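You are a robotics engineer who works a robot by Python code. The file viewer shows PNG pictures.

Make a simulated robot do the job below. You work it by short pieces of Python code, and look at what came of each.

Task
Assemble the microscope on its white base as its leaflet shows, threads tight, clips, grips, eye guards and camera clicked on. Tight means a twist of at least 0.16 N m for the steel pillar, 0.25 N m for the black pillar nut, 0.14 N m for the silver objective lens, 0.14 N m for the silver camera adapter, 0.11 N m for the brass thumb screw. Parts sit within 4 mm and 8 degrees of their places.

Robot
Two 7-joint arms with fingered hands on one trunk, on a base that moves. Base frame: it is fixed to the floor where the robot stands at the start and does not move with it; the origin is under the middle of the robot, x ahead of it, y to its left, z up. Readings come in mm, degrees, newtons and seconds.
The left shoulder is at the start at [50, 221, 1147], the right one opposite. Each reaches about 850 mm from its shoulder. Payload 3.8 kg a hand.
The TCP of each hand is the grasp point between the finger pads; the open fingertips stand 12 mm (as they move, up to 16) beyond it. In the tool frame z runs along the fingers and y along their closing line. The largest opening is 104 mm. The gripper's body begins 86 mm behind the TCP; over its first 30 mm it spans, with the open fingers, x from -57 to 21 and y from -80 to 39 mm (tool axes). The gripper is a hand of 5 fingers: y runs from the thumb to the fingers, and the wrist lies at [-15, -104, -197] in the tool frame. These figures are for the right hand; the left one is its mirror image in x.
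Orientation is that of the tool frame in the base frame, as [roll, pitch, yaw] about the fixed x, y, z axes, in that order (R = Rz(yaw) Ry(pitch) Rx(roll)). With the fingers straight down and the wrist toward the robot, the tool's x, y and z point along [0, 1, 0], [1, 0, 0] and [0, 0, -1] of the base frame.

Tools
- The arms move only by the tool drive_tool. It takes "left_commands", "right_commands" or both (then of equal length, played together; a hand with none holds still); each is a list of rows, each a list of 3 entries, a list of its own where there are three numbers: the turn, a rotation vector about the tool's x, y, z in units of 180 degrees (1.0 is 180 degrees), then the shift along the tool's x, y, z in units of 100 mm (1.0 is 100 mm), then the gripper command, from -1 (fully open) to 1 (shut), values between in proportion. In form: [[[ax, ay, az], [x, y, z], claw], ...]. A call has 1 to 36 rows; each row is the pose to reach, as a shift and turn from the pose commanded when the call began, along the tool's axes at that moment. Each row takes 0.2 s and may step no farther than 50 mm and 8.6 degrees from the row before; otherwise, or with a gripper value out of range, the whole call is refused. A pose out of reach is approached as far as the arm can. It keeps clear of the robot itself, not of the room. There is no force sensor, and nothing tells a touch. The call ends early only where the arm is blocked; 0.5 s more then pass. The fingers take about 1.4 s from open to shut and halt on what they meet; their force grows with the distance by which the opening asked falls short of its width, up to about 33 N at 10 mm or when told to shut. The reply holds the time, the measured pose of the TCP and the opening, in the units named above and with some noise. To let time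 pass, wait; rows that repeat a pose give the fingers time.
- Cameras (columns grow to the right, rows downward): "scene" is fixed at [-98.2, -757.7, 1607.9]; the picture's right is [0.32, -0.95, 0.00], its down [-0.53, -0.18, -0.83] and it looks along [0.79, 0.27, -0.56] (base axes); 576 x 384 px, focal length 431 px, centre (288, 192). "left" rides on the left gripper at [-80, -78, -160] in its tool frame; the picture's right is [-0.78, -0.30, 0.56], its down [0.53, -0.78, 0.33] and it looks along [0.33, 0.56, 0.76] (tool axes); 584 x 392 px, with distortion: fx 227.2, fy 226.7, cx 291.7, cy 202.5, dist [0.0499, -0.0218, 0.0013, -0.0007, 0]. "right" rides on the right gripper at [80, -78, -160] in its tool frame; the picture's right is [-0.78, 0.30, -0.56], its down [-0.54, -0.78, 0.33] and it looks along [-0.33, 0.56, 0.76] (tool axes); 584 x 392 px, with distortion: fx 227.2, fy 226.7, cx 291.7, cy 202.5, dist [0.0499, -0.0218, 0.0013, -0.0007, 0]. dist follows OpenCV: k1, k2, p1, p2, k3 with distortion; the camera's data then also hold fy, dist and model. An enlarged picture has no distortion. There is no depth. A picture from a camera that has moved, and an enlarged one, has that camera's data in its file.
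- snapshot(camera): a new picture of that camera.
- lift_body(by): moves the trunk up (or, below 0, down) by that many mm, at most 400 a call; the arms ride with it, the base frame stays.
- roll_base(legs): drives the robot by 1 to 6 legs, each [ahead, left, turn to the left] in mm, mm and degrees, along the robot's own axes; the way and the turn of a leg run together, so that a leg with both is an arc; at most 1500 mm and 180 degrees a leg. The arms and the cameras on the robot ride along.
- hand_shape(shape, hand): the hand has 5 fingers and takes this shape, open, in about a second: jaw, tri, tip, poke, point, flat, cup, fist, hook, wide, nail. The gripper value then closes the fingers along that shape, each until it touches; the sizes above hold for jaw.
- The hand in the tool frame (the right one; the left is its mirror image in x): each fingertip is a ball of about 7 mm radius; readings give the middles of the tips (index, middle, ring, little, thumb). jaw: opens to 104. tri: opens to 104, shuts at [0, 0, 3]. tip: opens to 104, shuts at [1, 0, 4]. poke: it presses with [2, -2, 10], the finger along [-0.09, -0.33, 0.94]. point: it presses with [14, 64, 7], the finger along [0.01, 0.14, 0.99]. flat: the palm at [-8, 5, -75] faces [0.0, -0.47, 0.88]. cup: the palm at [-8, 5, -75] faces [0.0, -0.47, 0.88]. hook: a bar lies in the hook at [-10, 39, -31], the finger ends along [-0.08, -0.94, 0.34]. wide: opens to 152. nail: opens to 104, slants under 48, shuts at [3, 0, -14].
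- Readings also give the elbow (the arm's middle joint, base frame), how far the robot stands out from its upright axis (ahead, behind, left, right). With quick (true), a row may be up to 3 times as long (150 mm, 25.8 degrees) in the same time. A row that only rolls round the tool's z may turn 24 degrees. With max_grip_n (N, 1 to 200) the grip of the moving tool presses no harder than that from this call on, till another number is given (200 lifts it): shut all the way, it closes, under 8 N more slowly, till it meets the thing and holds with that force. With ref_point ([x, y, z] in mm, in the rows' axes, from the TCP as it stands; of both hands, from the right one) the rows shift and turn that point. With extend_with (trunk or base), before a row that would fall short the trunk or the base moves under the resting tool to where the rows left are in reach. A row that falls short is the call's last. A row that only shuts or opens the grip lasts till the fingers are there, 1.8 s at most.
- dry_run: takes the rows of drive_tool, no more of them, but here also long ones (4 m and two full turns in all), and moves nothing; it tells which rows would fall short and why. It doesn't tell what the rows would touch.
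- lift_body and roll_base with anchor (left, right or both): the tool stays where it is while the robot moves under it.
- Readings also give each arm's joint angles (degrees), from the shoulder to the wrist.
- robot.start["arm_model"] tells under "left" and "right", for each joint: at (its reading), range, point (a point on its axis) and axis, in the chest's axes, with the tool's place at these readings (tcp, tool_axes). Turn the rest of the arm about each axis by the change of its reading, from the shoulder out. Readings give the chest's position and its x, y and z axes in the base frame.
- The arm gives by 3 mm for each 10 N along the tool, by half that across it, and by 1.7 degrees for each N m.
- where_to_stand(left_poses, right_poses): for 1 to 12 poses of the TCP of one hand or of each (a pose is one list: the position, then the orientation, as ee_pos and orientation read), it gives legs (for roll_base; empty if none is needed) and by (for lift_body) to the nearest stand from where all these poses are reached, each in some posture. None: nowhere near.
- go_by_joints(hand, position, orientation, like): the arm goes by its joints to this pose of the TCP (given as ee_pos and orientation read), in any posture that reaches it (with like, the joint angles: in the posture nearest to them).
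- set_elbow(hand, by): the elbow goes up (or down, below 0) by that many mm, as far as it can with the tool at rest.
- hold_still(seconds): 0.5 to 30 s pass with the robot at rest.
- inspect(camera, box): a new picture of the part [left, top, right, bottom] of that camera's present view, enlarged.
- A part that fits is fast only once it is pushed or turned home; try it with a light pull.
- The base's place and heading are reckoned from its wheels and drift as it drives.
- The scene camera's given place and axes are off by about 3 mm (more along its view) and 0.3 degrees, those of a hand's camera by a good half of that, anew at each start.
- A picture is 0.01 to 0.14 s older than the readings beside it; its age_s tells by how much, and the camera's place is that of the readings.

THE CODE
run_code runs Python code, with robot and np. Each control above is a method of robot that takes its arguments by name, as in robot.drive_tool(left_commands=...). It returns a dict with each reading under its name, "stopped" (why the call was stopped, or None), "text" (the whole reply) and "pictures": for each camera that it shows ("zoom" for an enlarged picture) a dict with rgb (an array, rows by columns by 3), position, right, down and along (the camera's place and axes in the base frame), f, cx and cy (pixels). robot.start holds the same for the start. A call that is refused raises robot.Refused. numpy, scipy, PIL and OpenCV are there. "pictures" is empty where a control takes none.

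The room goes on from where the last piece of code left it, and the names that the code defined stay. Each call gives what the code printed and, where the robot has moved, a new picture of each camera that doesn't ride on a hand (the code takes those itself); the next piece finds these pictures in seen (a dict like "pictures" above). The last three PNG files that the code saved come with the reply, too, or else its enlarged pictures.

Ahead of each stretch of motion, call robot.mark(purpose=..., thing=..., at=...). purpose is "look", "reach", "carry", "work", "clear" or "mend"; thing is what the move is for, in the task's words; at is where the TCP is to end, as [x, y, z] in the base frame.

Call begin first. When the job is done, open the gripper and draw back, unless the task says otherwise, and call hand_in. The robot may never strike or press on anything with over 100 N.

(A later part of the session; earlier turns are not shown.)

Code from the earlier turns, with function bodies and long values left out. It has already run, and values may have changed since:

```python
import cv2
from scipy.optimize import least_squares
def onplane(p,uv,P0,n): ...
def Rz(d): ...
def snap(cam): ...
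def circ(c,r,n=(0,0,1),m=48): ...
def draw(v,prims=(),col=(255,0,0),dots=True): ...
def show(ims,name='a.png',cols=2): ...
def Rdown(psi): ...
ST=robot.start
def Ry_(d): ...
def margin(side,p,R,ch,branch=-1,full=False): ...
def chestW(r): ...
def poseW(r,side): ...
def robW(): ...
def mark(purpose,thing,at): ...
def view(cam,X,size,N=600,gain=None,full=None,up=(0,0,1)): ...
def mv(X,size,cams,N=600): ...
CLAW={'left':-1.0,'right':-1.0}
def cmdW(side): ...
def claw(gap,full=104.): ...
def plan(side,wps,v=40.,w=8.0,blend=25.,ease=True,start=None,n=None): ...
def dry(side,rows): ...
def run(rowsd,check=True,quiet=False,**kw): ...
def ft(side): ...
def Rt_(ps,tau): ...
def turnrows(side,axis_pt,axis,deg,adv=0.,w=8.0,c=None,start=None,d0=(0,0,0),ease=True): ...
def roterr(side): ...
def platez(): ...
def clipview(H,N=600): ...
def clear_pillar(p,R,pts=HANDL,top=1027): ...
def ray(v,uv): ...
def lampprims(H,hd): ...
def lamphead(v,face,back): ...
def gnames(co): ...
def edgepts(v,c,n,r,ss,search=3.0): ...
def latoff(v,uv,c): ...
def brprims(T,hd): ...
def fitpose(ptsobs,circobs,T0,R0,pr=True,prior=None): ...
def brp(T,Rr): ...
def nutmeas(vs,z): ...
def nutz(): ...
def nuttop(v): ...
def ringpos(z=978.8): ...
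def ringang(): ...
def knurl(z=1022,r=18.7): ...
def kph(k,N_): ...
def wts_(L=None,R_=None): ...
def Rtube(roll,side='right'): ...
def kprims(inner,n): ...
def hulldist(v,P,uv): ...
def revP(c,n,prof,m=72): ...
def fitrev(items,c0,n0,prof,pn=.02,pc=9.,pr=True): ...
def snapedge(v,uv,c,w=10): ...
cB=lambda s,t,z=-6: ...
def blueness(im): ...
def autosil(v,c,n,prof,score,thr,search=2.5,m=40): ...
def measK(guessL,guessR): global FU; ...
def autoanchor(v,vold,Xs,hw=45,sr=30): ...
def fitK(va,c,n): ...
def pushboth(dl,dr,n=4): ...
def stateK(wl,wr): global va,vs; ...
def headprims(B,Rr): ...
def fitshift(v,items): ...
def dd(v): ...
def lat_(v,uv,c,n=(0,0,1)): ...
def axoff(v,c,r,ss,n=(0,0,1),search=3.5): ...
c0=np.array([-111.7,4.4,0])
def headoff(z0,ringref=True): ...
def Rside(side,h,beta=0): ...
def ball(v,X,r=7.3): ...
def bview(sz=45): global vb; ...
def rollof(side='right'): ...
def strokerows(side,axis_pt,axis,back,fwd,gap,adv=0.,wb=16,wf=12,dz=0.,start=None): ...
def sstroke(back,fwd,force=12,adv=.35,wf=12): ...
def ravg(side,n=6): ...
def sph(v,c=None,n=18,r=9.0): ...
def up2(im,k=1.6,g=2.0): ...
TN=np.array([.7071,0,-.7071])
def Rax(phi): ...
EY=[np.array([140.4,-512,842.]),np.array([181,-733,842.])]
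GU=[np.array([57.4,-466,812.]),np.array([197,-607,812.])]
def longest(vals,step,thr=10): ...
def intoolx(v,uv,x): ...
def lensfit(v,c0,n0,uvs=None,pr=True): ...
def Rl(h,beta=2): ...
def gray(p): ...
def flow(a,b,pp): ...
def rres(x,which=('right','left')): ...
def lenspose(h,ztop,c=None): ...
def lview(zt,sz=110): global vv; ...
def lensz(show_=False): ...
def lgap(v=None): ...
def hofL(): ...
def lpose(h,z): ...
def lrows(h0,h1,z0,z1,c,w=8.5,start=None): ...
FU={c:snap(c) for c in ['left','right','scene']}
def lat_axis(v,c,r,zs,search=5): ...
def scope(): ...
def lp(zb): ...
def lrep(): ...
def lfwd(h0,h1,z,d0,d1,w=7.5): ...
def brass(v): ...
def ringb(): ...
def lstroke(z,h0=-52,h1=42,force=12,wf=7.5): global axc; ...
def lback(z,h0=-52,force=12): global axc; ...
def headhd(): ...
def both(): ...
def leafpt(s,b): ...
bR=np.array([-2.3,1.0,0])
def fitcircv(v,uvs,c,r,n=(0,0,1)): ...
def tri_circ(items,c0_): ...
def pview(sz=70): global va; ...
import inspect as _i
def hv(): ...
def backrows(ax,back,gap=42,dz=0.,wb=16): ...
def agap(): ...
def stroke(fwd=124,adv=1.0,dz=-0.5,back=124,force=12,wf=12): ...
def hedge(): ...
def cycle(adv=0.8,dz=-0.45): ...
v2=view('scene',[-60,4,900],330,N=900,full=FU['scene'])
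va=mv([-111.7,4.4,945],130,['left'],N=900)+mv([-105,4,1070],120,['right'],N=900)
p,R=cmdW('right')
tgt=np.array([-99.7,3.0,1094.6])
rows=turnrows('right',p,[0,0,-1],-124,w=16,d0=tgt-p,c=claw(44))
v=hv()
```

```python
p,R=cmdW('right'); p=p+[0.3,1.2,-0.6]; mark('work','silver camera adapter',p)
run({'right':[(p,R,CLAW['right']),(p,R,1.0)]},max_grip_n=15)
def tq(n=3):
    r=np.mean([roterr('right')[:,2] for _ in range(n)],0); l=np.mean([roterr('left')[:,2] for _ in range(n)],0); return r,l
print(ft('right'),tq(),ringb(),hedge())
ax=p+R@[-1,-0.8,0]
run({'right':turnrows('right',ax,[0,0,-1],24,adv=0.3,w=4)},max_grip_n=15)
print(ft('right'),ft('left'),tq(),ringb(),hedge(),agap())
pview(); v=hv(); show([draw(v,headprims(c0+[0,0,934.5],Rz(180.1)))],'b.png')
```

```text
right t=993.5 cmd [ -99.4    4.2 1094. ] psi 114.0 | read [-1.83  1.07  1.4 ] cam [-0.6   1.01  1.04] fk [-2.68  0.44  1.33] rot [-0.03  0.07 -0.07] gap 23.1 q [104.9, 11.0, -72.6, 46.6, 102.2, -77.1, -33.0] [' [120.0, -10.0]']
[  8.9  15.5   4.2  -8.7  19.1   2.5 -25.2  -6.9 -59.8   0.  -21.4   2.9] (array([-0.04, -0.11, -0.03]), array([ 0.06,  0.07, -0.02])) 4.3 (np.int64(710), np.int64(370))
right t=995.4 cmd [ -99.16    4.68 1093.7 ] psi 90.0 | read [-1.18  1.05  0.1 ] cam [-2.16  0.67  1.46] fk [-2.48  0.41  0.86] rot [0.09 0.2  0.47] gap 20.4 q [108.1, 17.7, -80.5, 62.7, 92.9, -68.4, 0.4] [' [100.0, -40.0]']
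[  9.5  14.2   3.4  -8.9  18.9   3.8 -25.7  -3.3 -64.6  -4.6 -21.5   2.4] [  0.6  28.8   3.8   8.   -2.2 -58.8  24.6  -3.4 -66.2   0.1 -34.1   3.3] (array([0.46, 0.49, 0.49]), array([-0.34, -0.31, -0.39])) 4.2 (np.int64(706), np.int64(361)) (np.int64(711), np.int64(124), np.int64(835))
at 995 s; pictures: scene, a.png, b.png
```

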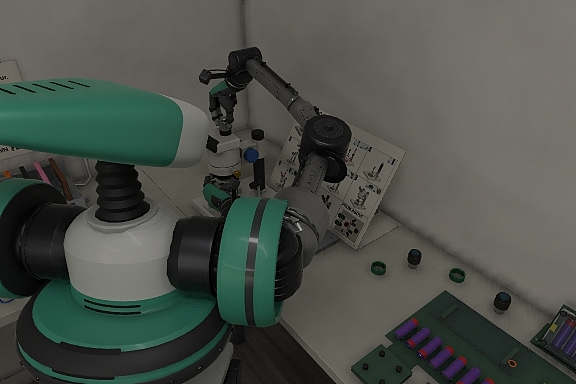

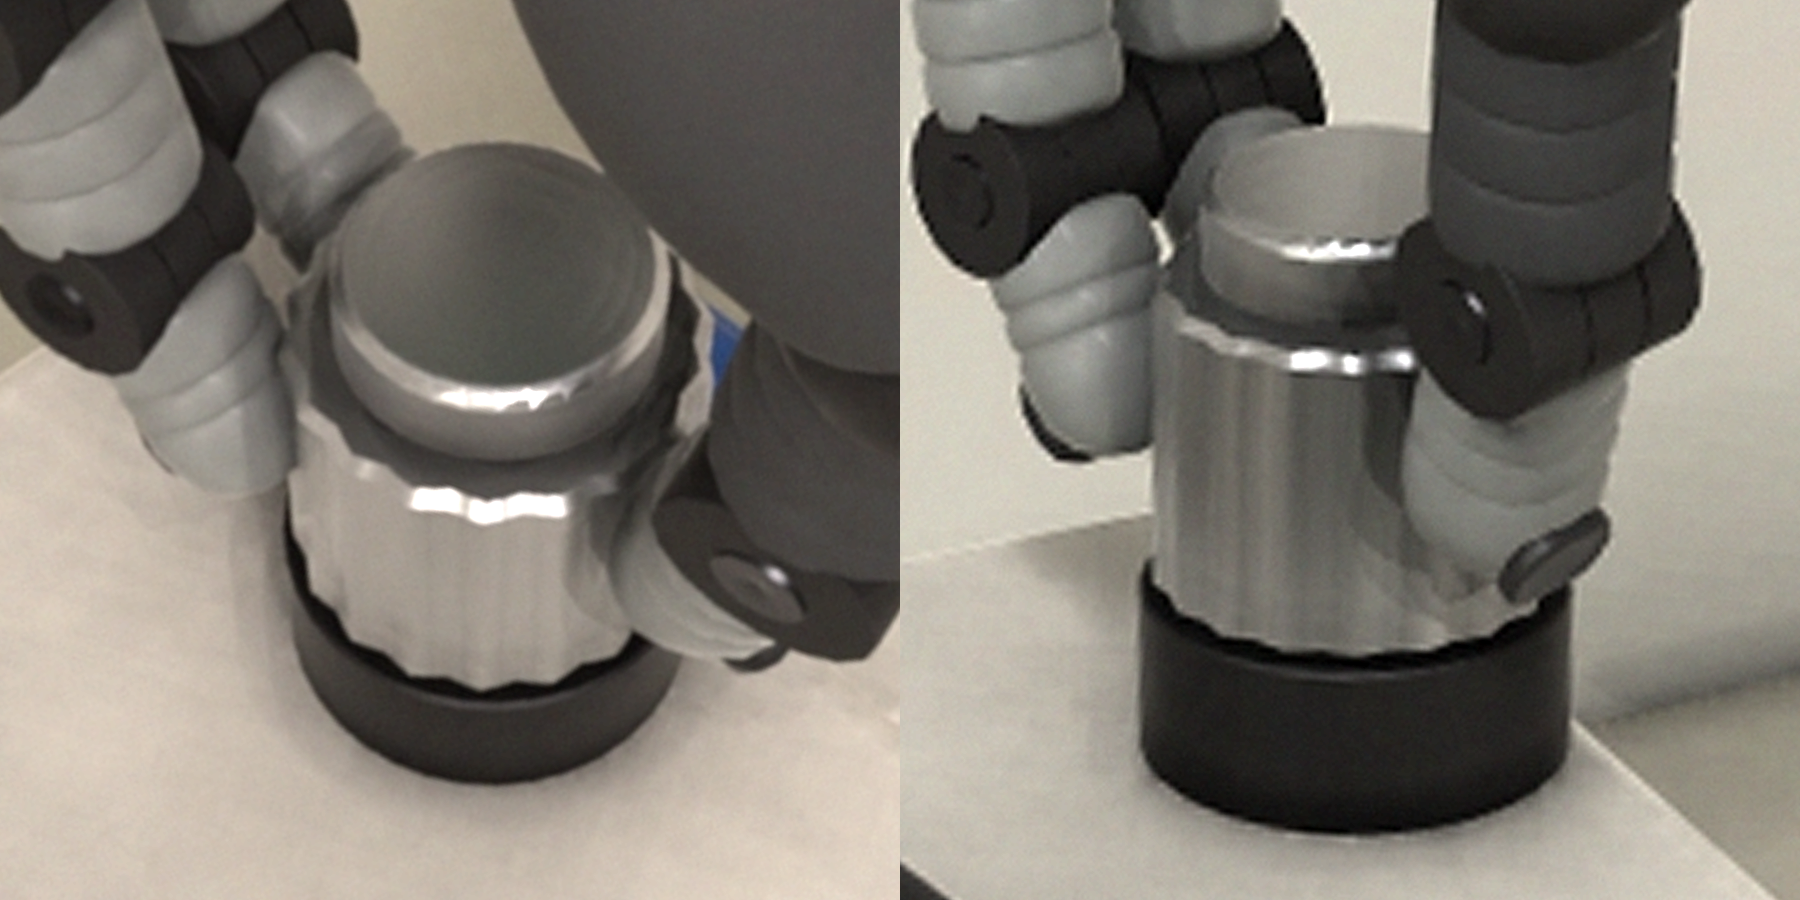

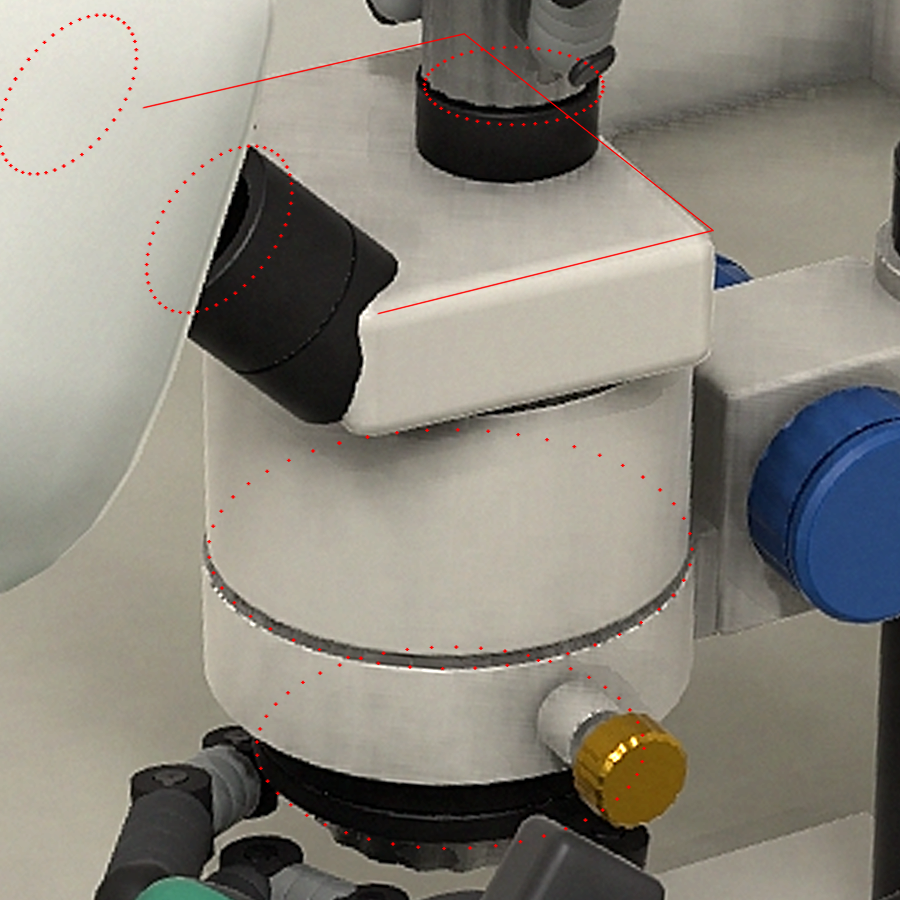

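```python
p,R=cmdW('right'); mark('clear','silver camera adapter',p+[0,0,45])
run({'right':[(p,R,claw(46))]},max_grip_n=15)
print(tq(),ringb(),hedge(),agap())
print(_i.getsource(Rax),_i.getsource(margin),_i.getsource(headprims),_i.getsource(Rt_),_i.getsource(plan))
FU.update({c:snap(c) for c in ['left','right','scene']})
show([cv2.resize(np.clip(FU[c]['rgb']*1.6,0,255).astype(np.uint8),None,fx=1.7,fy=1.7,interpolation=cv2.INTER_CUBIC) for c in ['left','right']],'a.png')
v=hv(); show([draw(v,headprims(c0+[0,0,934.5],Rz(180.1)))],'b.png')
```

```text
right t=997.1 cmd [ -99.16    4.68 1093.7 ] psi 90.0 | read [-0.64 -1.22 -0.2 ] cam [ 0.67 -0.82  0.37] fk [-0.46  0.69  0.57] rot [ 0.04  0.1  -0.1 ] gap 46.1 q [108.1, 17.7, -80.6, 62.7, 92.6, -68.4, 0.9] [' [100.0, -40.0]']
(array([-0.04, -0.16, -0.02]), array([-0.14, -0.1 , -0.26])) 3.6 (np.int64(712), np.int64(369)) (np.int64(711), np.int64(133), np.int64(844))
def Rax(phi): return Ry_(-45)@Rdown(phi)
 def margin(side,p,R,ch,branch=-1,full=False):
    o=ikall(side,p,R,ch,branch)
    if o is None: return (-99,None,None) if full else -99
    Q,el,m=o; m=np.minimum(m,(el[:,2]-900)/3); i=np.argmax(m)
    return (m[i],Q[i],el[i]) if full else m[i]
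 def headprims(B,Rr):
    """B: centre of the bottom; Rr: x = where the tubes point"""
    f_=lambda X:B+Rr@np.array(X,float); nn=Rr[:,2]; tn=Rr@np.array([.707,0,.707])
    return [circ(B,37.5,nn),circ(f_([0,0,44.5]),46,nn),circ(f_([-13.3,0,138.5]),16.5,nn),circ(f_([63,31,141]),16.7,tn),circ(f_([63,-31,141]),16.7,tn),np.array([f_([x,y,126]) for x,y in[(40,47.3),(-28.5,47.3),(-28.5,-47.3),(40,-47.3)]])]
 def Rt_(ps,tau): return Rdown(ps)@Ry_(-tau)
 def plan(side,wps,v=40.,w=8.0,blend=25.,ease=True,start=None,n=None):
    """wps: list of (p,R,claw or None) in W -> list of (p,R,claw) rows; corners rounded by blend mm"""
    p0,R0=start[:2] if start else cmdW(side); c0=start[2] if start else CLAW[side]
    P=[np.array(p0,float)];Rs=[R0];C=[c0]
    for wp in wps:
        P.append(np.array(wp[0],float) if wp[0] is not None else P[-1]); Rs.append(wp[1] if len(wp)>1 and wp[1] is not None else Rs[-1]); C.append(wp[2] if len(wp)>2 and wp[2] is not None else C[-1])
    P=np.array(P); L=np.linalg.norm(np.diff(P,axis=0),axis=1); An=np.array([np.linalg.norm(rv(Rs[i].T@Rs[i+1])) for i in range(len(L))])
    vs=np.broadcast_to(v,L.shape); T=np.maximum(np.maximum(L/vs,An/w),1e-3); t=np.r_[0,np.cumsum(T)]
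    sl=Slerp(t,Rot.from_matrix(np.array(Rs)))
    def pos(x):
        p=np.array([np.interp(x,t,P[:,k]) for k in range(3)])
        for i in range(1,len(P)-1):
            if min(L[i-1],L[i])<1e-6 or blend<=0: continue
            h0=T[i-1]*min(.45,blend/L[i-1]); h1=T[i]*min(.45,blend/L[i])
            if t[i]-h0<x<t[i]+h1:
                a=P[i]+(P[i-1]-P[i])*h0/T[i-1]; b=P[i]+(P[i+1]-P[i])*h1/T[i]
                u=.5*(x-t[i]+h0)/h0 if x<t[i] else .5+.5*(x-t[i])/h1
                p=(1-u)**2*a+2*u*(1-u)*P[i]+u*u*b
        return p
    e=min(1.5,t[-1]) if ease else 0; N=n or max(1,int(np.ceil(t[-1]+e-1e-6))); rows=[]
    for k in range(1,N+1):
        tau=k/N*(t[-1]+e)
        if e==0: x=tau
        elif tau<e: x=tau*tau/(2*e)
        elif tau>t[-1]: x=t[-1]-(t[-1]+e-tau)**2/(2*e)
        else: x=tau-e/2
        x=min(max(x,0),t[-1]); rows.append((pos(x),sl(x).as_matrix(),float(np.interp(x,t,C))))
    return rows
at 997 s; pictures: scene, a.png, b.png
```

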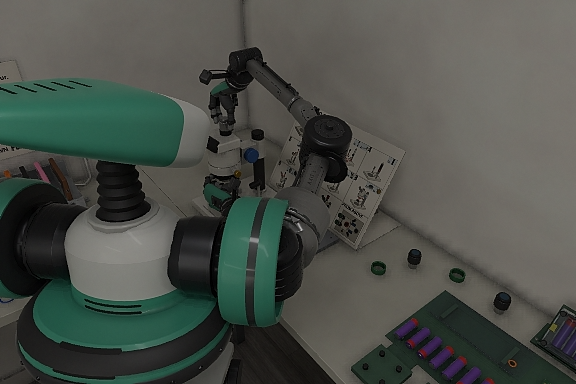

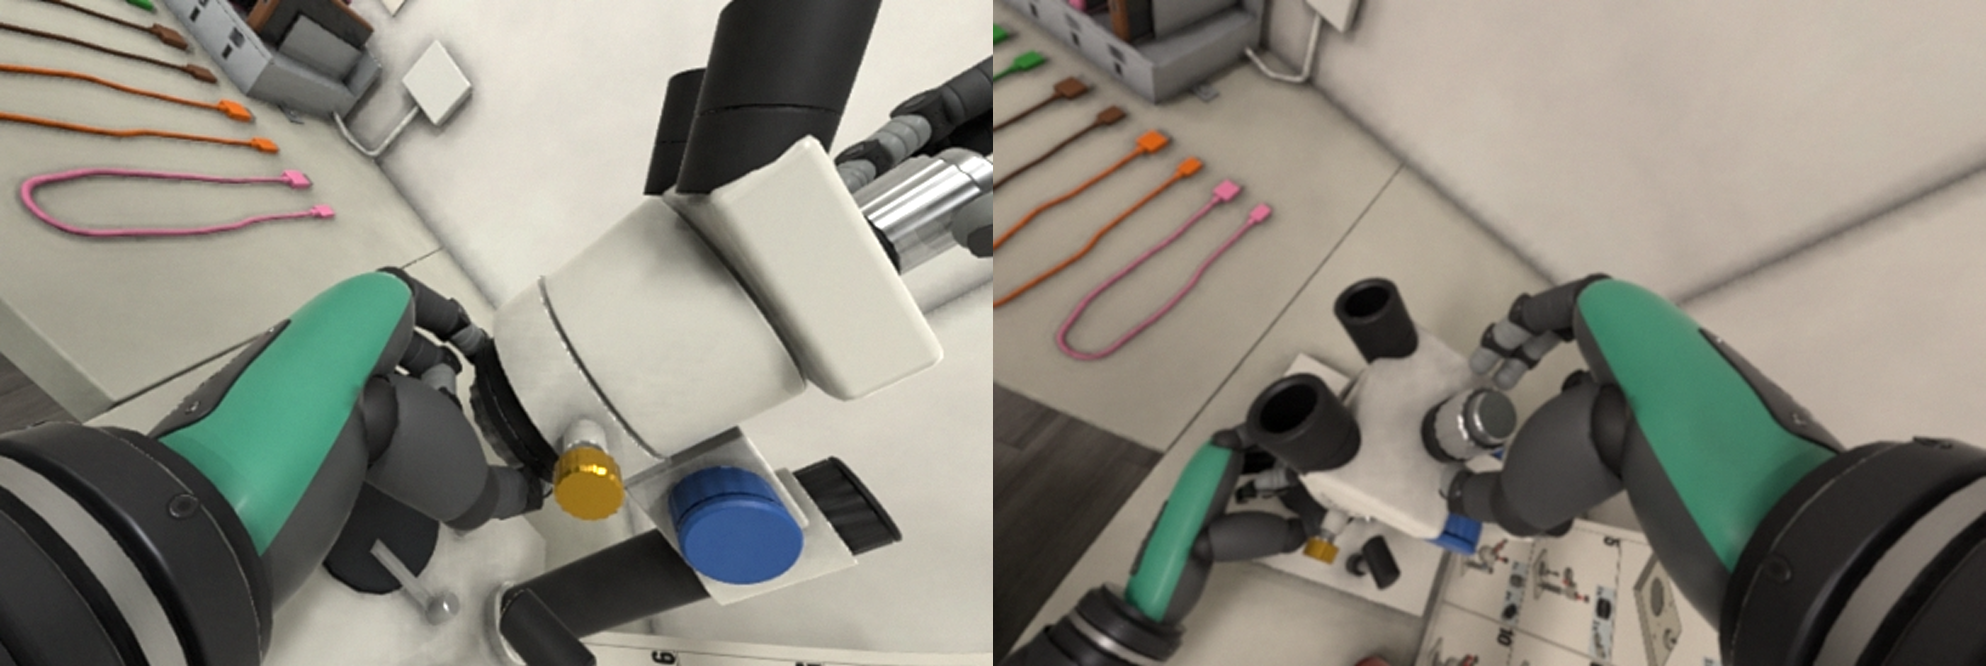

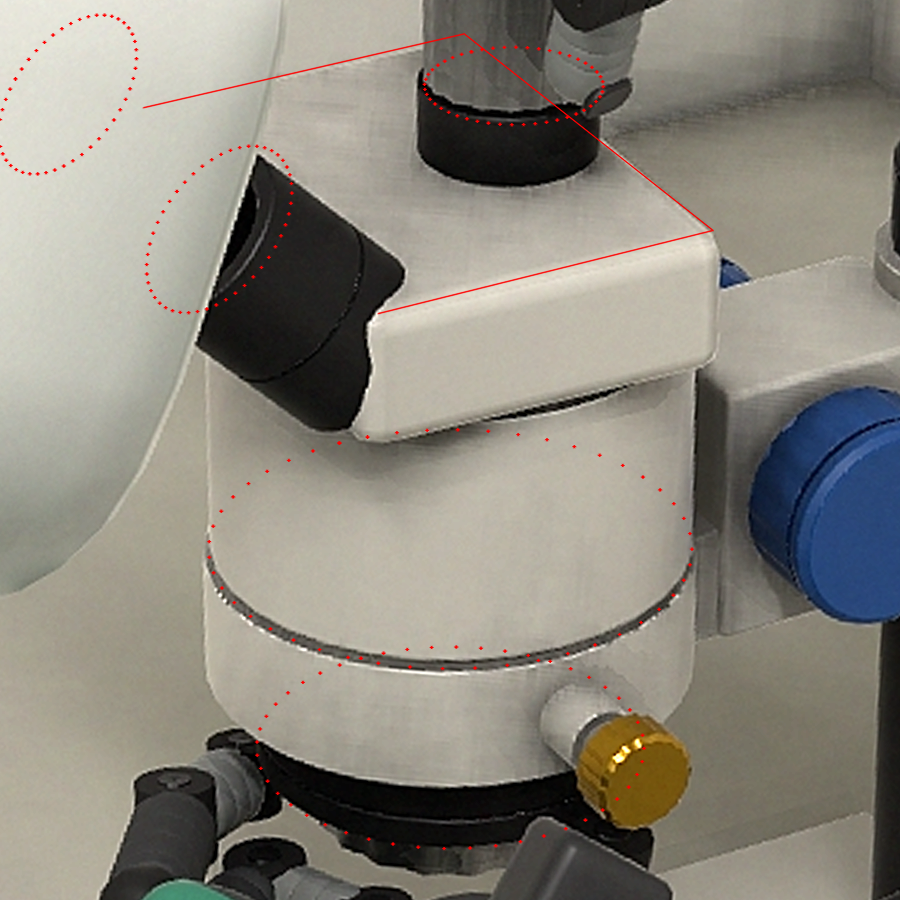

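```python
ch=chestW(ST); print(ch[0] if isinstance(ch,tuple) else ch, robW() if callable(robW) else robW)
print(EY,GU,TN)
TN=np.array([.7071,0,-.7071])
for tau in (-20,-10,0,10,20):
    print('tau',tau)
    for nm,P in [('E1',[140.4,-512,842]),('E2',[181,-733,842]),('G1',[57.4,-466,812]),('G2',[197,-607,812]),('cam',[24,-148.5,830])]:
        print('  ',nm,[(ps,int(margin('right',np.array(P,float),Rt_(ps,tau),ch))) for ps in range(-60,141,20)])
    for nm,b in [('TL',35.9),('TR',-27.1)]:
        P=np.array([-175,b,1076])-TN*25
        print('  ',nm,[(ph,int(min(margin('right',P-TN*d,Rax(ph)@Ry_(-tau),ch) for d in (-5,40)))) for ph in range(0,181,20)])
```

```text
[-535.66 -440.05 1153.6 ] [-544.76 -443.14   44.46]
[array([ 140.4, -512. ,  842. ]), array([ 181., -733.,  842.])] [array([  57.4, -466. ,  812. ]), array([ 197., -607.,  812.])] [ 0.71  0.   -0.71]
tau -20
   E1 [(-60, 28), (-40, 29), (-20, 29), (0, 34), (20, 43), (40, 44), (60, 49), (80, 37), (100, 24), (120, -99), (140, -99)]
   E2 [(-60, 37), (-40, 36), (-20, 41), (0, 36), (20, 39), (40, 41), (60, -99), (80, -99), (100, -99), (120, -99), (140, -99)]
   G1 [(-60, 15), (-40, 18), (-20, 16), (0, 19), (20, 26), (40, 36), (60, 43), (80, 48), (100, 38), (120, 29), (140, 23)]
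   G2 [(-60, 40), (-40, 44), (-20, 44), (0, 45), (20, 43), (40, 51), (60, 29), (80, -99), (100, -99), (120, -99), (140, -99)]
   cam [(-60, 11), (-40, 20), (-20, 33), (0, 46), (20, 47), (40, 52), (60, 60), (80, 55), (100, 42), (120, -99), (140, -99)]
   TL [(0, 6), (20, 15), (40, 23), (60, 27), (80, 27), (100, 23), (120, 13), (140, -99), (160, -99), (180, -99)]
   TR [(0, 5), (20, 12), (40, 18), (60, 25), (80, 27), (100, 26), (120, 24), (140, 18), (160, 0), (180, -99)]
tau -10
   E1 [(-60, 27), (-40, 34), (-20, 32), (0, 33), (20, 39), (40, 47), (60, 50), (80, 46), (100, 35), (120, 24), (140, 13)]
   E2 [(-60, 41), (-40, 36), (-20, 40), (0, 40), (20, 37), (40, 43), (60, 37), (80, -99), (100, -99), (120, -99), (140, -99)]
   G1 [(-60, 18), (-40, 22), (-20, 19), (0, 19), (20, 23), (40, 30), (60, 39), (80, 47), (100, 45), (120, 37), (140, 30)]
   G2 [(-60, 39), (-40, 48), (-20, 48), (0, 46), (20, 47), (40, 48), (60, 49), (80, 26), (100, -99), (120, -99), (140, -99)]
   cam [(-60, 18), (-40, 27), (-20, 32), (0, 41), (20, 50), (40, 51), (60, 57), (80, 61), (100, 55), (120, 37), (140, -99)]
   TL [(0, 0), (20, 9), (40, 17), (60, 22), (80, 24), (100, 22), (120, 17), (140, 4), (160, -99), (180, -99)]
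   TR [(0, 2), (20, 8), (40, 14), (60, 20), (80, 24), (100, 26), (120, 24), (140, 21), (160, 13), (180, -99)]
tau 0
   E1 [(-60, 24), (-40, 33), (-20, 35), (0, 34), (20, 36), (40, 41), (60, 49), (80, 52), (100, 43), (120, 33), (140, 23)]
   E2 [(-60, 45), (-40, 41), (-20, 37), (0, 41), (20, 39), (40, 39), (60, 40), (80, 34), (100, -99), (120, -99), (140, -99)]
   G1 [(-60, 19), (-40, 25), (-20, 23), (0, 20), (20, 21), (40, 25), (60, 31), (80, 40), (100, 49), (120, 43), (140, 36)]
   G2 [(-60, 32), (-40, 44), (-20, 50), (0, 48), (20, 47), (40, 45), (60, 51), (80, 45), (100, 28), (120, -99), (140, -99)]
   cam [(-60, 19), (-40, 24), (-20, 30), (0, 36), (20, 44), (40, 52), (60, 54), (80, 60), (100, 61), (120, 50), (140, 36)]
   TL [(0, -6), (20, 2), (40, 10), (60, 16), (80, 20), (100, 21), (120, 19), (140, 13), (160, 0), (180, -99)]
   TR [(0, 0), (20, 4), (40, 11), (60, 17), (80, 22), (100, 24), (120, 25), (140, 23), (160, 20), (180, 11)]
tau 10
   E1 [(-60, 20), (-40, 25), (-20, 34), (0, 35), (20, 33), (40, 36), (60, 42), (80, 46), (100, 50), (120, 39), (140, 30)]
   E2 [(-60, 42), (-40, 46), (-20, 40), (0, 37), (20, 41), (40, 37), (60, 39), (80, 38), (100, 30), (120, -99), (140, -99)]
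   G1 [(-60, 16), (-40, 19), (-20, 26), (0, 22), (20, 20), (40, 21), (60, 25), (80, 32), (100, 40), (120, 49), (140, 40)]
   G2 [(-60, 29), (-40, 36), (-20, 48), (0, 49), (20, 48), (40, 47), (60, 45), (80, 51), (100, 41), (120, 25), (140, -99)]
   cam [(-60, -99), (-40, 20), (-20, 26), (0, 31), (20, 39), (40, 47), (60, 52), (80, 54), (100, 60), (120, 58), (140, 47)]
   TL [(0, -99), (20, -6), (40, 3), (60, 11), (80, 17), (100, 20), (120, 21), (140, 19), (160, 13), (180, -1)]
   TR [(0, -4), (20, 1), (40, 7), (60, 13), (80, 19), (100, 24), (120, 26), (140, 25), (160, 23), (180, 18)]
tau 20
   E1 [(-60, 17), (-40, 21), (-20, 25), (0, 36), (20, 32), (40, 32), (60, 35), (80, 42), (100, 45), (120, 46), (140, 33)]
   E2 [(-60, 35), (-40, 44), (-20, 45), (0, 39), (20, 37), (40, 39), (60, 34), (80, 40), (100, 35), (120, 21), (140, -99)]
   G1 [(-60, 14), (-40, 18), (-20, 21), (0, 26), (20, 20), (40, 18), (60, 20), (80, 25), (100, 33), (120, 42), (140, 44)]
   G2 [(-60, 30), (-40, 30), (-20, 39), (0, 50), (20, 47), (40, 46), (60, 46), (80, 43), (100, 49), (120, 35), (140, -99)]
   cam [(-60, -99), (-40, -99), (-20, 21), (0, 27), (20, 34), (40, 41), (60, 51), (80, 49), (100, 53), (120, 60), (140, 54)]
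   TL [(0, -99), (20, -99), (40, -3), (60, 6), (80, 13), (100, 19), (120, 23), (140, 24), (160, 21), (180, 13)]
   TR [(0, -11), (20, -3), (40, 3), (60, 9), (80, 16), (100, 22), (120, 26), (140, 27), (160, 26), (180, 22)]
at 997 s; pictures: none, as the robot has not moved
```

```python
pl,RL=cmdW('left'); axl=pl+RL@[0,-2.5,4.3]
rl=turnrows('left',axl,[0,0,1],4.5,w=1.5,d0=(0,0.8,0))
p,R=cmdW('right'); rr=plan('right',[(p+[0,0,34],R,claw(50)),(np.array([-96,-22,1145.]),Rdown(86),claw(54))],v=18,blend=10)
print(len(rl),len(rr),dry('left',rl),dry('right',rr))
mark('clear','silver camera adapter',rr[-1][0])
run({'left':rl,'right':rr},max_grip_n=12)
print(tq(1),ringb(),hedge(),ft('left'))
FU.update({c:snap(c) for c in ['left','right','scene']})
v=hv(); vr=view('right',[-150,4,1070],170,N=900,full=FU['right']); hp=headprims(c0+[0,0,934.5],Rz(180.1))
show([draw(v,hp),draw(vr,hp)],'b.png')
```

```text
5 6 every row is in reach
left fingertips at the last pose, as now bent (base frame): [[875.0, -196.0, 926.0], [820.0, -241.0, 920.0], [813.0, -245.0, 904.0], [809.0, -247.0, 892.0], [888.0, -258.0, 926.0]] every row is in reach
right fingertips at the last pose, as now bent (base frame): [[890.0, -227.0, 1141.0], [904.0, -237.0, 1141.0], [895.0, -276.0, 1202.0], [902.0, -284.0, 1207.0], [861.0, -281.0, 1142.0]]
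left t=998.9 cmd [-114.07    3.79  925.5 ] psi 136.5 | read [ 0.36 -1.93  1.4 ] cam [-1.13 -2.34 -0.58] fk [-0.78 -1.19  1.65] rot [ 0.03 -0.04 -0.35] gap 45.2 q [36.5, -9.9, -47.4, 70.1, -73.5, -87.0, 172.2] [' [360.0, 0.0]']
right t=998.9 cmd [ -96.  -22. 1145.] psi 86.0 | read [-0.64 -1.06  0.5 ] cam [ 1.14 -0.02  0.59] fk [-0.91 -0.67  1.01] rot [-0.02 -0.25 -0.04] gap 52.9 q [112.7, 21.1, -79.1, 66.5, 92.4, -73.5, 6.3] [' [100.0, -40.0]']
(array([-0.04, -0.04, -0.  ]), array([-0.34, -0.36, -0.31])) 2.4 (np.int64(719), np.int64(392)) [  0.7  29.3   3.9   8.   -2.2 -58.8  24.6  -3.4 -66.2   0.2 -33.5   2.8]
at 999 s; pictures: scene, b.png
```

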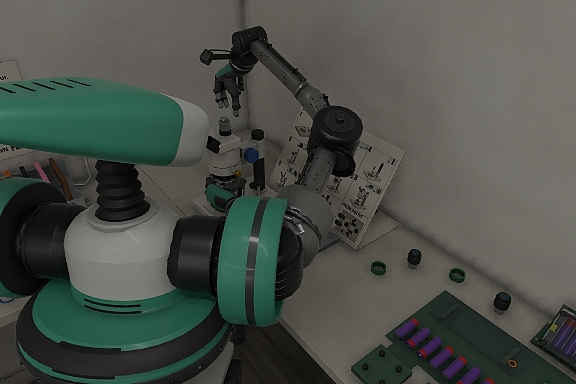

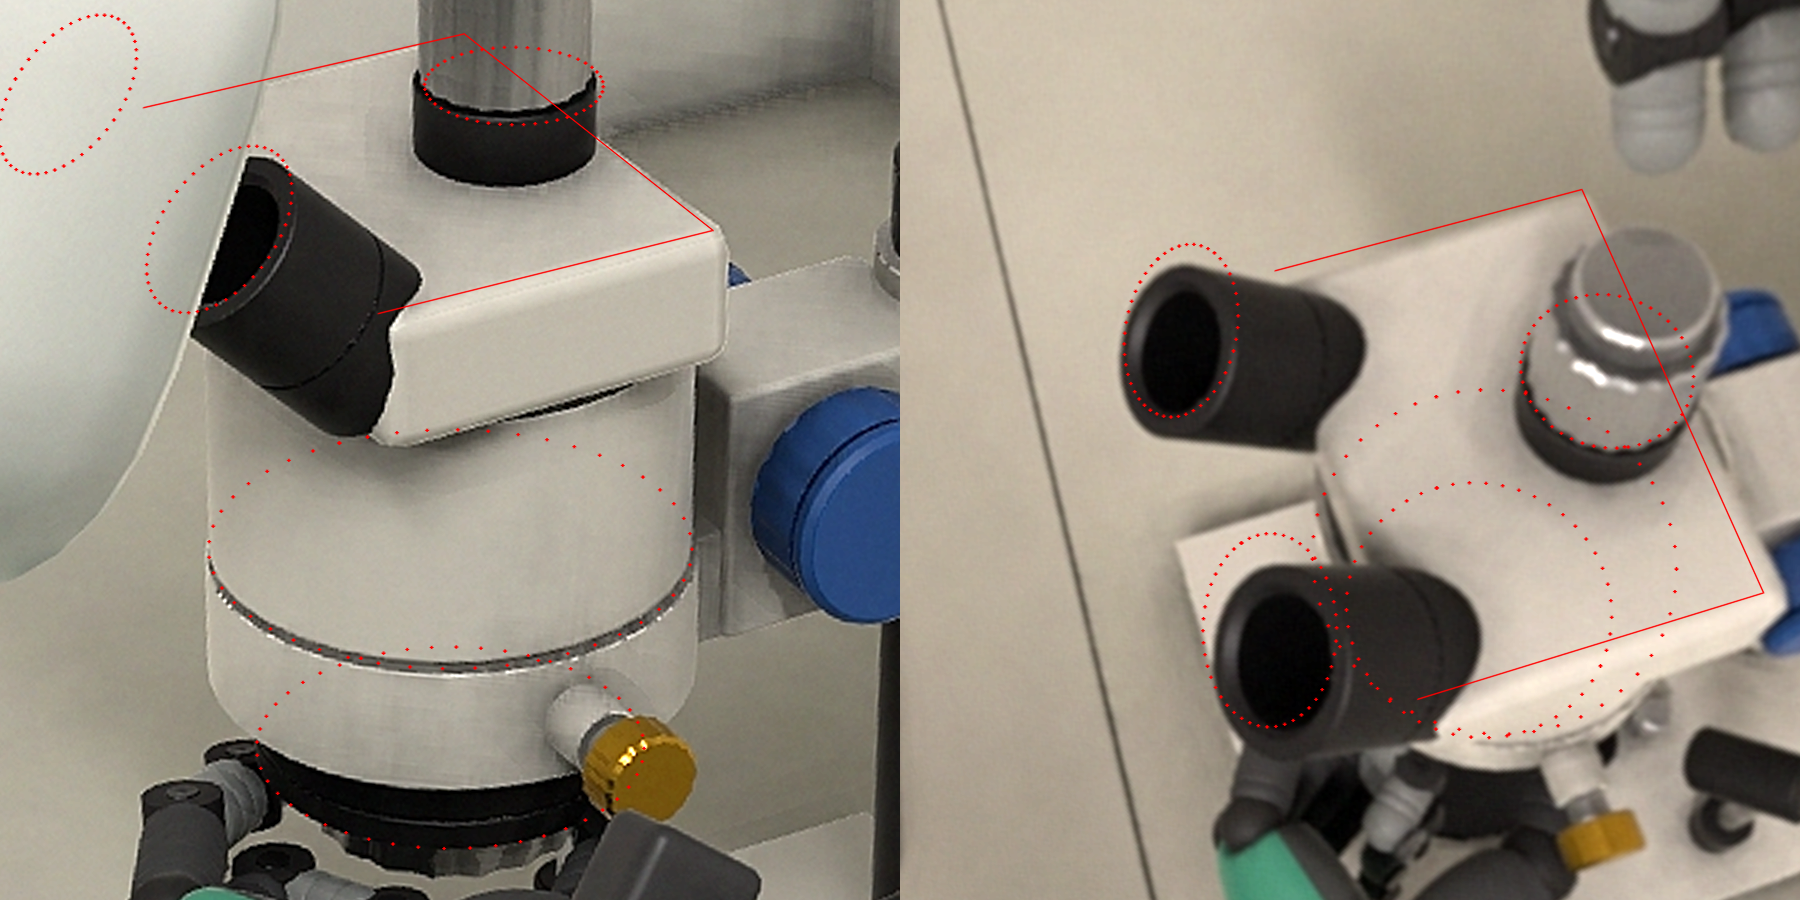

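```python
vt=view('right',[-175,2,1076],115,N=1000,full=FU['right'],gain=4.0); vs=view('scene',[-172,-28,1072],60,N=1000,full=FU['scene'],gain=5.0)
show([vt,vs],'a.png')
```

```text
at 999 s; pictures: a.png
```

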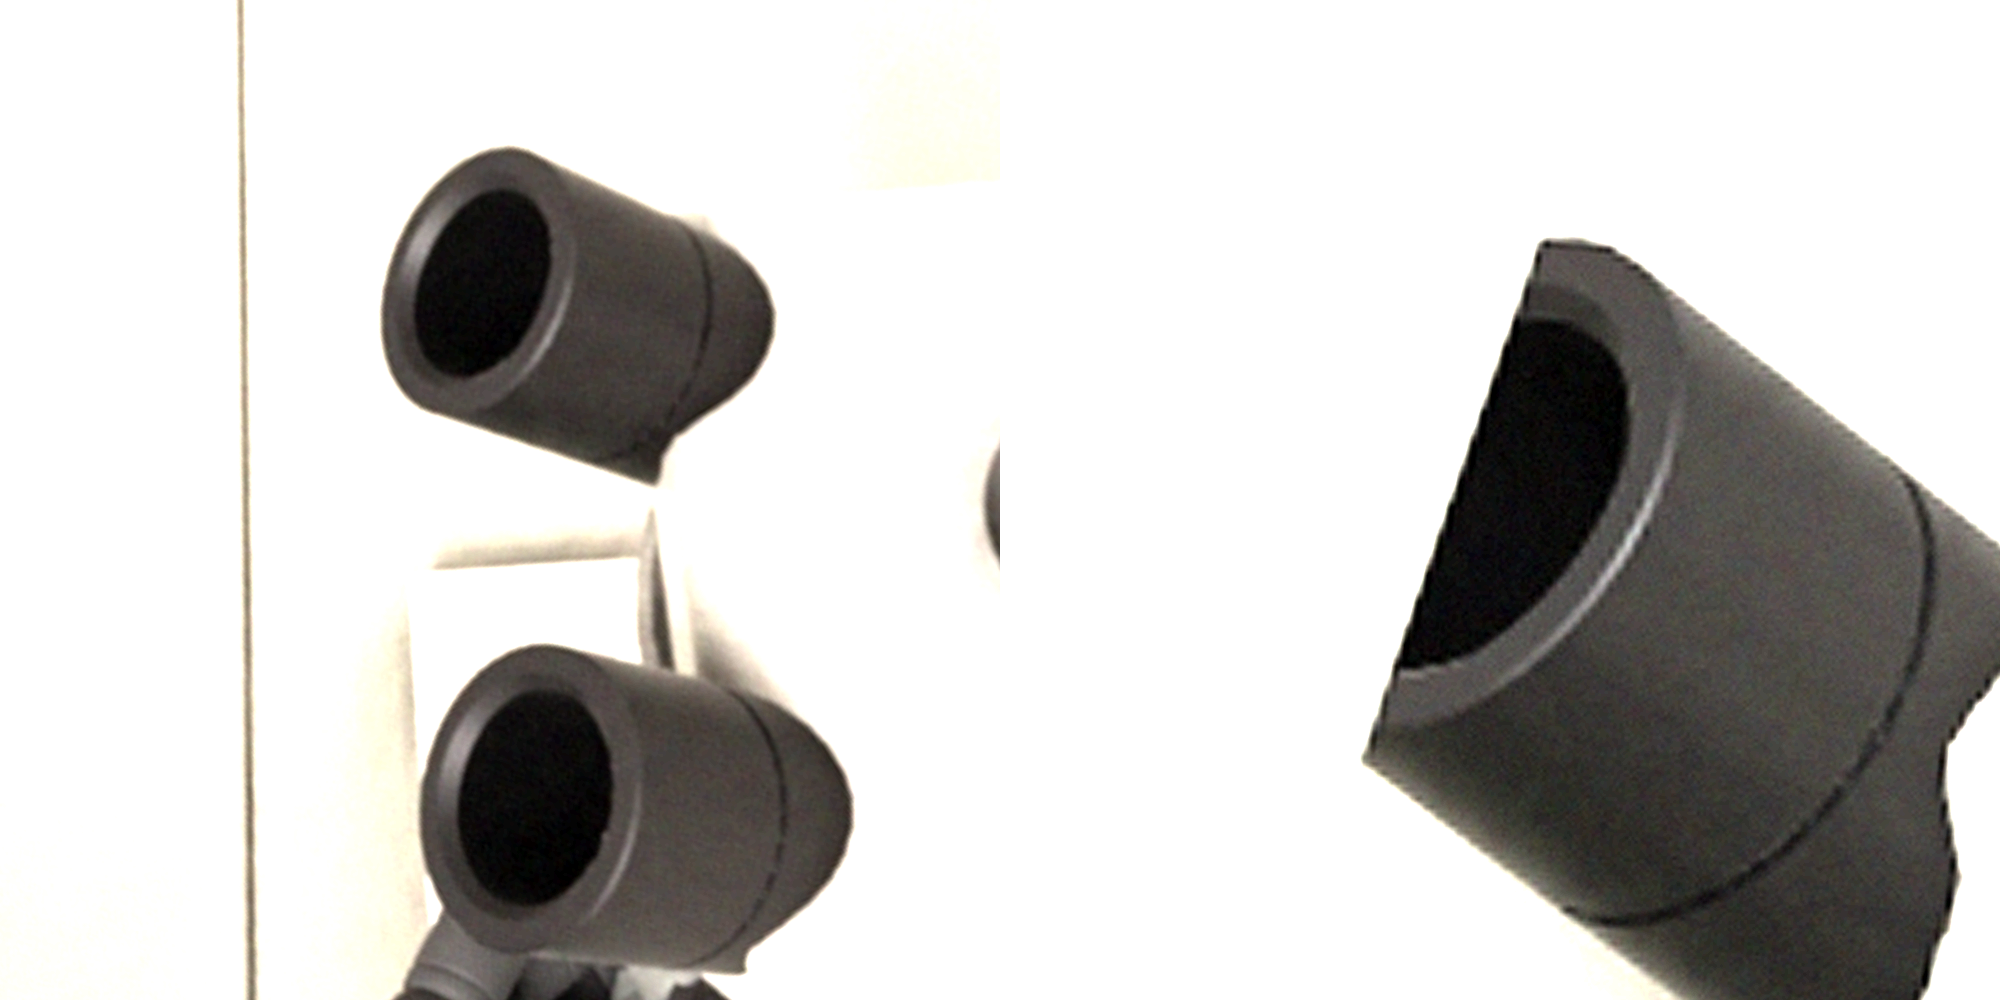

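```python
def darkedge(v,seed,thr=35):
    g=cv2.GaussianBlur(v['rgb'].astype(float).mean(2),(0,0),2); m=(g<thr).astype(np.uint8); n,lab=cv2.connectedComponents(m); m=(lab==lab[int(seed[1]),int(seed[0])]).astype(np.uint8)
    c=max(cv2.findContours(m,cv2.RETR_EXTERNAL,cv2.CHAIN_APPROX_NONE)[0],key=len)[:,0,:]+.5; return c
eL=darkedge(vt,(482,283))[::15]; eR=darkedge(vt,(535,797))[::15]; eS=darkedge(vs,(540,480)); eS=eS[(eS[:,0]-(540-(eS[:,1]-250)*0.345))>22][::15]
def fitb(x):
    hd=np.radians(x[3]); Rr=Rz(x[3]); n=Rr@TN; cR=x[:3]; cL=cR+Rr@[0,x[4],0]; e=[]
    for v,E,c in[(vt,eL,cL),(vt,eR,cR),(vs,eS,cR)]:
        P=np.array([onplane(v,u,c,n) for u in E]); e+=list(np.linalg.norm(P-c,axis=1)-x[5])
    return np.r_[e,(x[3]-1.4)/1.]
s=least_squares(fitb,[-174,-30,1075,1.4,63,11.8],loss='soft_l1',f_scale=.3); print(s.x.round(2),np.abs(s.fun).mean())
TRb=s.x[:3]; TLb=TRb+Rz(s.x[3])@[0,s.x[4],0]; print(TRb,TLb)
vt0=vt
FU.update({c:snap(c) for c in ['scene']})
show([draw(view('scene',EY[0]+[0,0,-14],80,N=600,full=FU['scene']),[circ([*EY[0][:2],851.7],16.7),circ([*EY[0][:2],801.5],11.7)]),draw(view('scene',EY[1]+[0,0,-14],80,N=600,full=FU['scene']),[circ([*EY[1][:2],851.7],16.7),circ([*EY[1][:2],801.5],11.7)]),
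 draw(view('scene',GU[0],80,N=600,full=FU['scene']),[circ([*GU[0][:2],817],18.8),circ([*GU[0][:2],801.5],18.8)]),draw(view('scene',GU[1],80,N=600,full=FU['scene']),[circ([*GU[1][:2],817],18.8),circ([*GU[1][:2],801.5],18.8)])],'a.png')
```

```text
[-173.8   -32.99 1075.9     1.67   63.35   11.28] 0.7085749537131363
[-173.8   -32.99 1075.9 ] [-175.65   30.33 1075.9 ]
at 999 s; pictures: a.png
```

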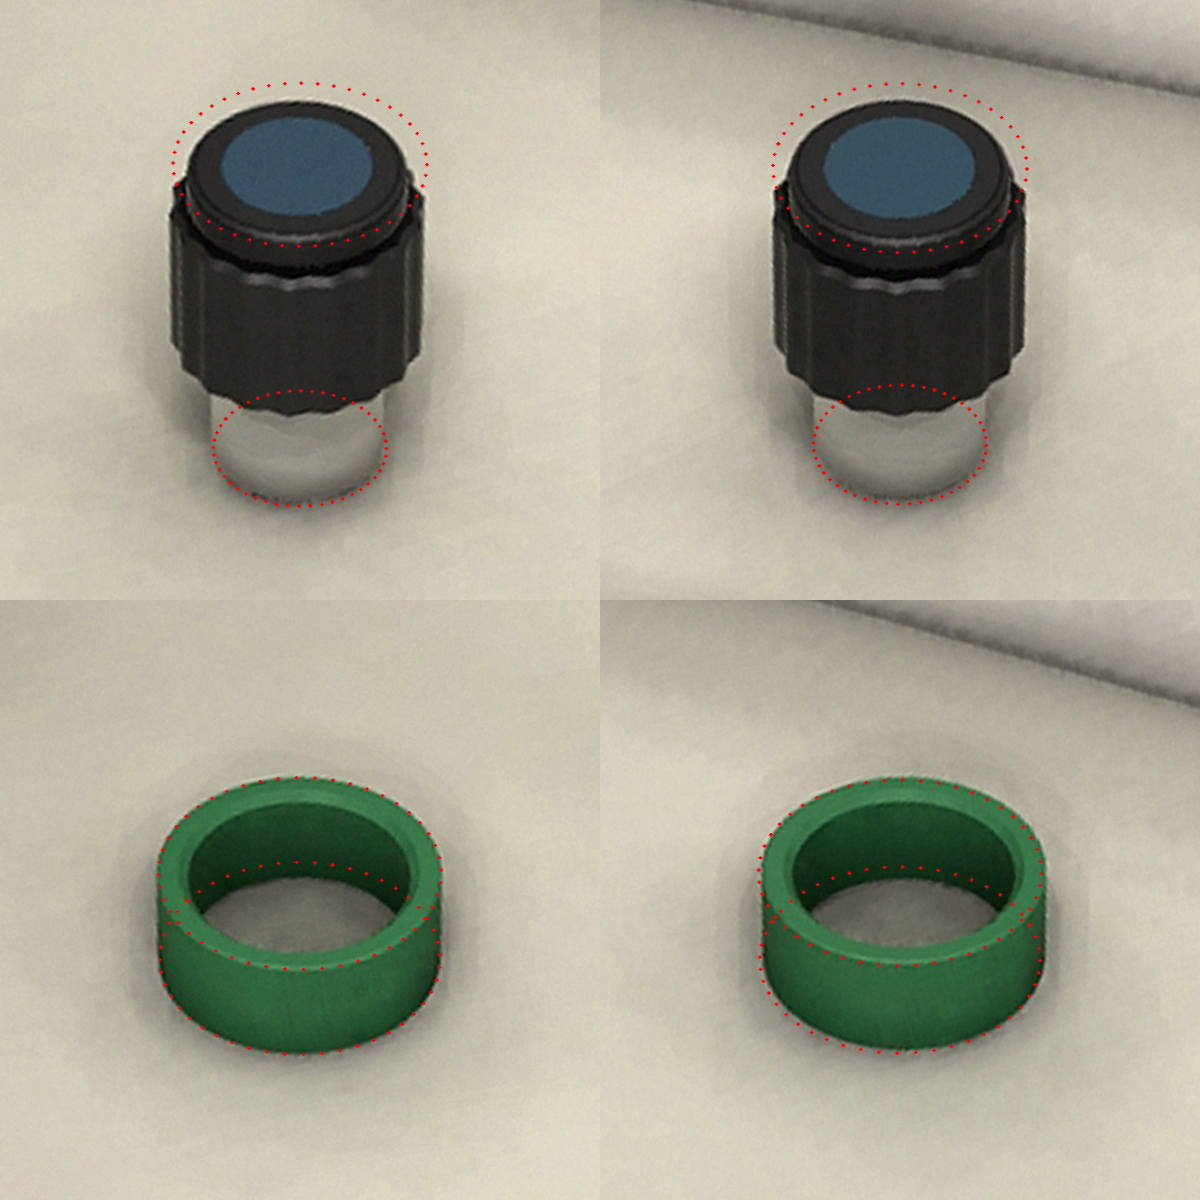

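```python
E1=np.array([140.0,-511.6,838.5]); Rp=Rdown(40)
pl,RL=cmdW('left'); rl=[(pl,RL,claw(66))]*3; rl+=turnrows('left',axl,[0,0,1],-5.5,w=1.5,start=rl[-1],d0=(0,0,-1.0))
rr=plan('right',[(np.array([-70,-170,1135.]),Rdown(76),None),(np.array([90,-450,985.]),Rdown(46),None),(E1-bR+[0,0,75],Rp,claw(56)),(E1-bR+[0,0,38],Rp,claw(56))],v=[42,45,35,18],blend=60)
print(len(rr),dry('right',rr)[:30],dry('left',rl)[:30])
mark('reach','eyepiece',E1)
run({'left':rl,'right':rr},max_grip_n=12)
print(ringb(),hedge())
FU.update({c:snap(c) for c in ['left','right','scene']})
def tipsW(side): 
    p,R=poseW(ST,side); return [p+R@np.array(t) for t in np.array(ST[side+'_fingertips'])[[0,1,4]]]
def eyeprims(E,n=(0,0,1)):
    """E: centre of the barrel's end; n: toward the glass"""
    n=np.array(n,float); return [circ(E,11.6,n),circ(E+n*20,16.7,n),circ(E+n*44,16.7,n),circ(E+n*50.2,10,n)]
va=mv(E1+[0,0,12],120,['right','scene'],N=900); show([draw(v,eyeprims(np.r_[E1[:2],801.5])+[ball(v,t) for t in tipsW('right')]) for v in va],'a.png')
```

```text
19 every row is in reach
right fi every row is in reach
left fin
left t=1003.1 cmd [-114.1     4.25  924.5 ] psi 131.0 | read [-0.2  -0.74  0.6 ] cam [-1.87 -1.81 -0.44] fk [ 0.33 -1.22  1.03] rot [ 0.02 -0.07  0.07] gap 66.5 q [38.4, -2.8, -53.6, 76.2, -65.5, -86.6, 172.0] [' [360.0, -10.0]']
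right t=1003.1 cmd [ 142.3 -512.6  876.5] psi 40.0 | read [0.62 1.59 0.2 ] cam [2.71 2.89 1.59] fk [1.1  1.7  1.09] rot [ 0.01 -0.14  0.05] gap 54.4 q [90.3, 101.7, -95.2, 103.3, 82.5, -40.5, 9.7] [' [170.0, -160.0]']
2.5 (np.int64(721), np.int64(394))
at 1003 s; pictures: scene, a.png
```

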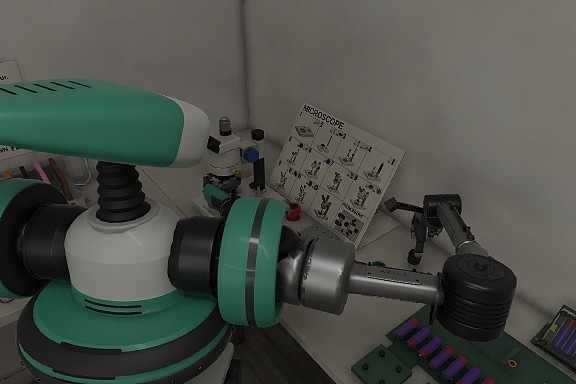

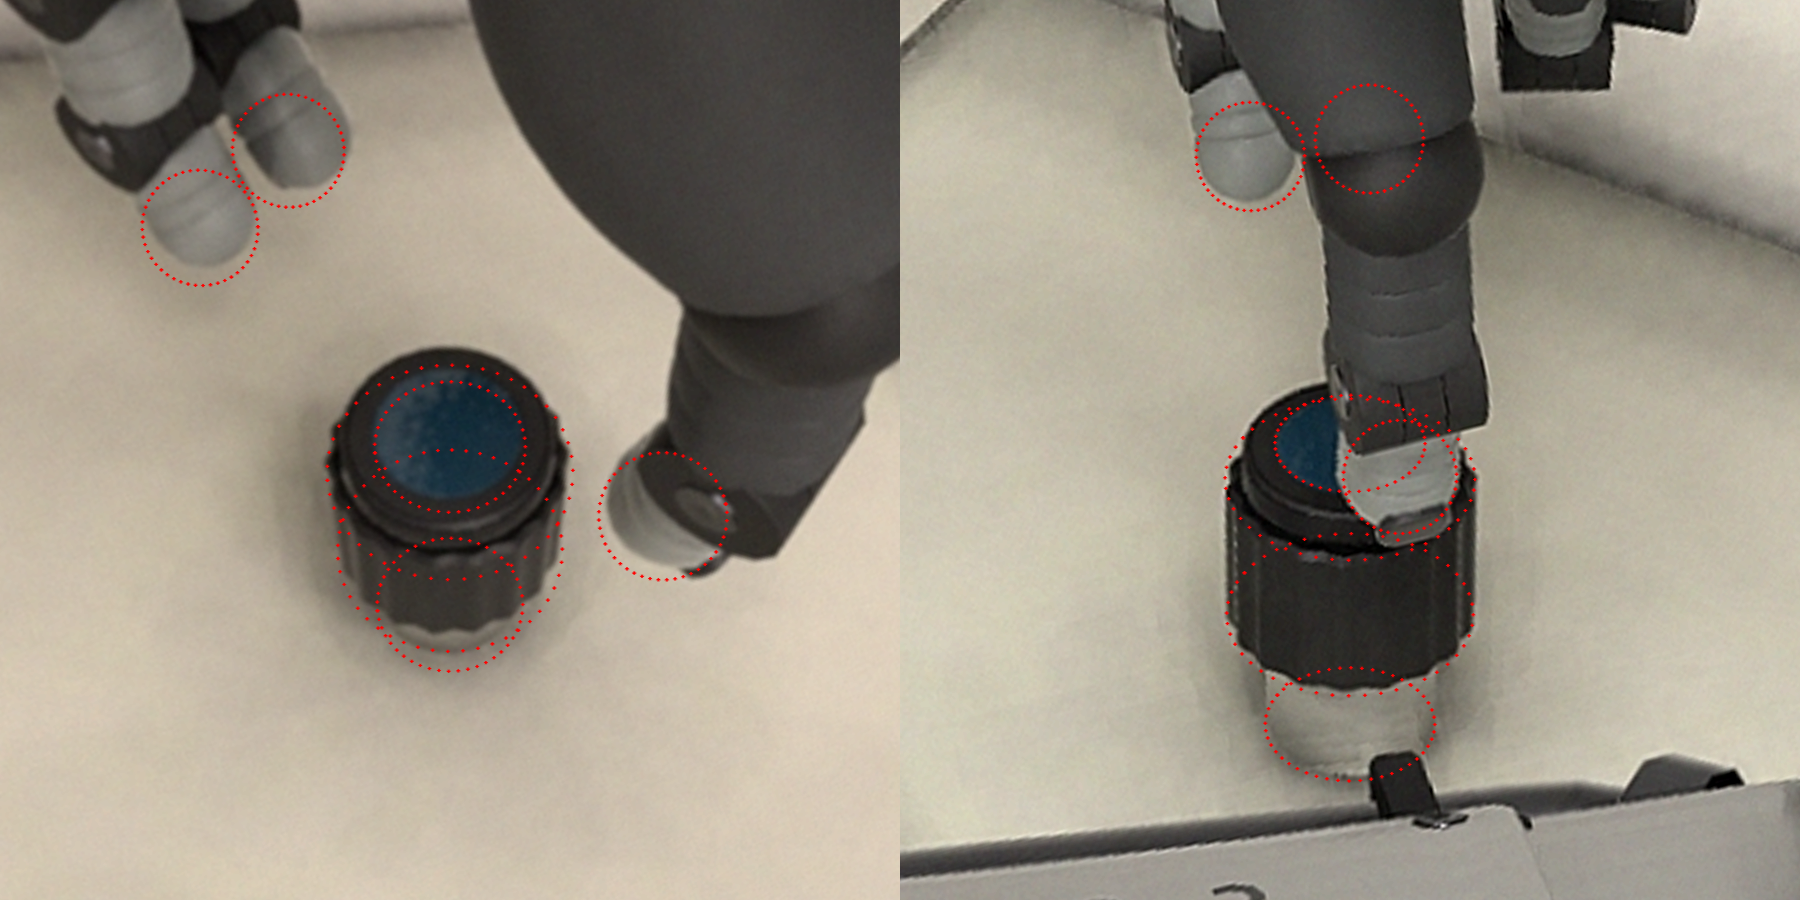

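```python
pg=E1-[0.6,1.4,0]
rows=plan('right',[(pg+[0,0,22],Rp,claw(54)),(pg,Rp,claw(48))],v=16,blend=8); rows.append((pg,Rp,1.0))
run({'right':rows},max_grip_n=12); print(ft('right'))
FU.update({c:snap(c) for c in ['right','scene']})
va=mv(E1+[0,0,-5],90,['right','scene'],N=900); show([draw(v,eyeprims(np.r_[E1[:2],801.5])+[ball(v,t) for t in tipsW('right')]) for v in va],'a.png')
```

```text
right t=1006.2 cmd [ 139.4 -513.   838.5] psi 40.0 | read [-0.78  1.8   1.8 ] cam [-0.53  2.75  0.6 ] fk [-0.35  2.15  1.  ] rot [-0.01 -0.06  0.03] gap 27.0 q [86.9, 100.2, -98.5, 102.4, 79.8, -33.9, 12.1] [' [170.0, -160.0]']
[  8.4  19.    3.8  -9.1  20.2   4.5 -25.5  -6.5 -62.4  -0.4 -23.5   2.5]
at 1006 s; pictures: scene, a.png
```

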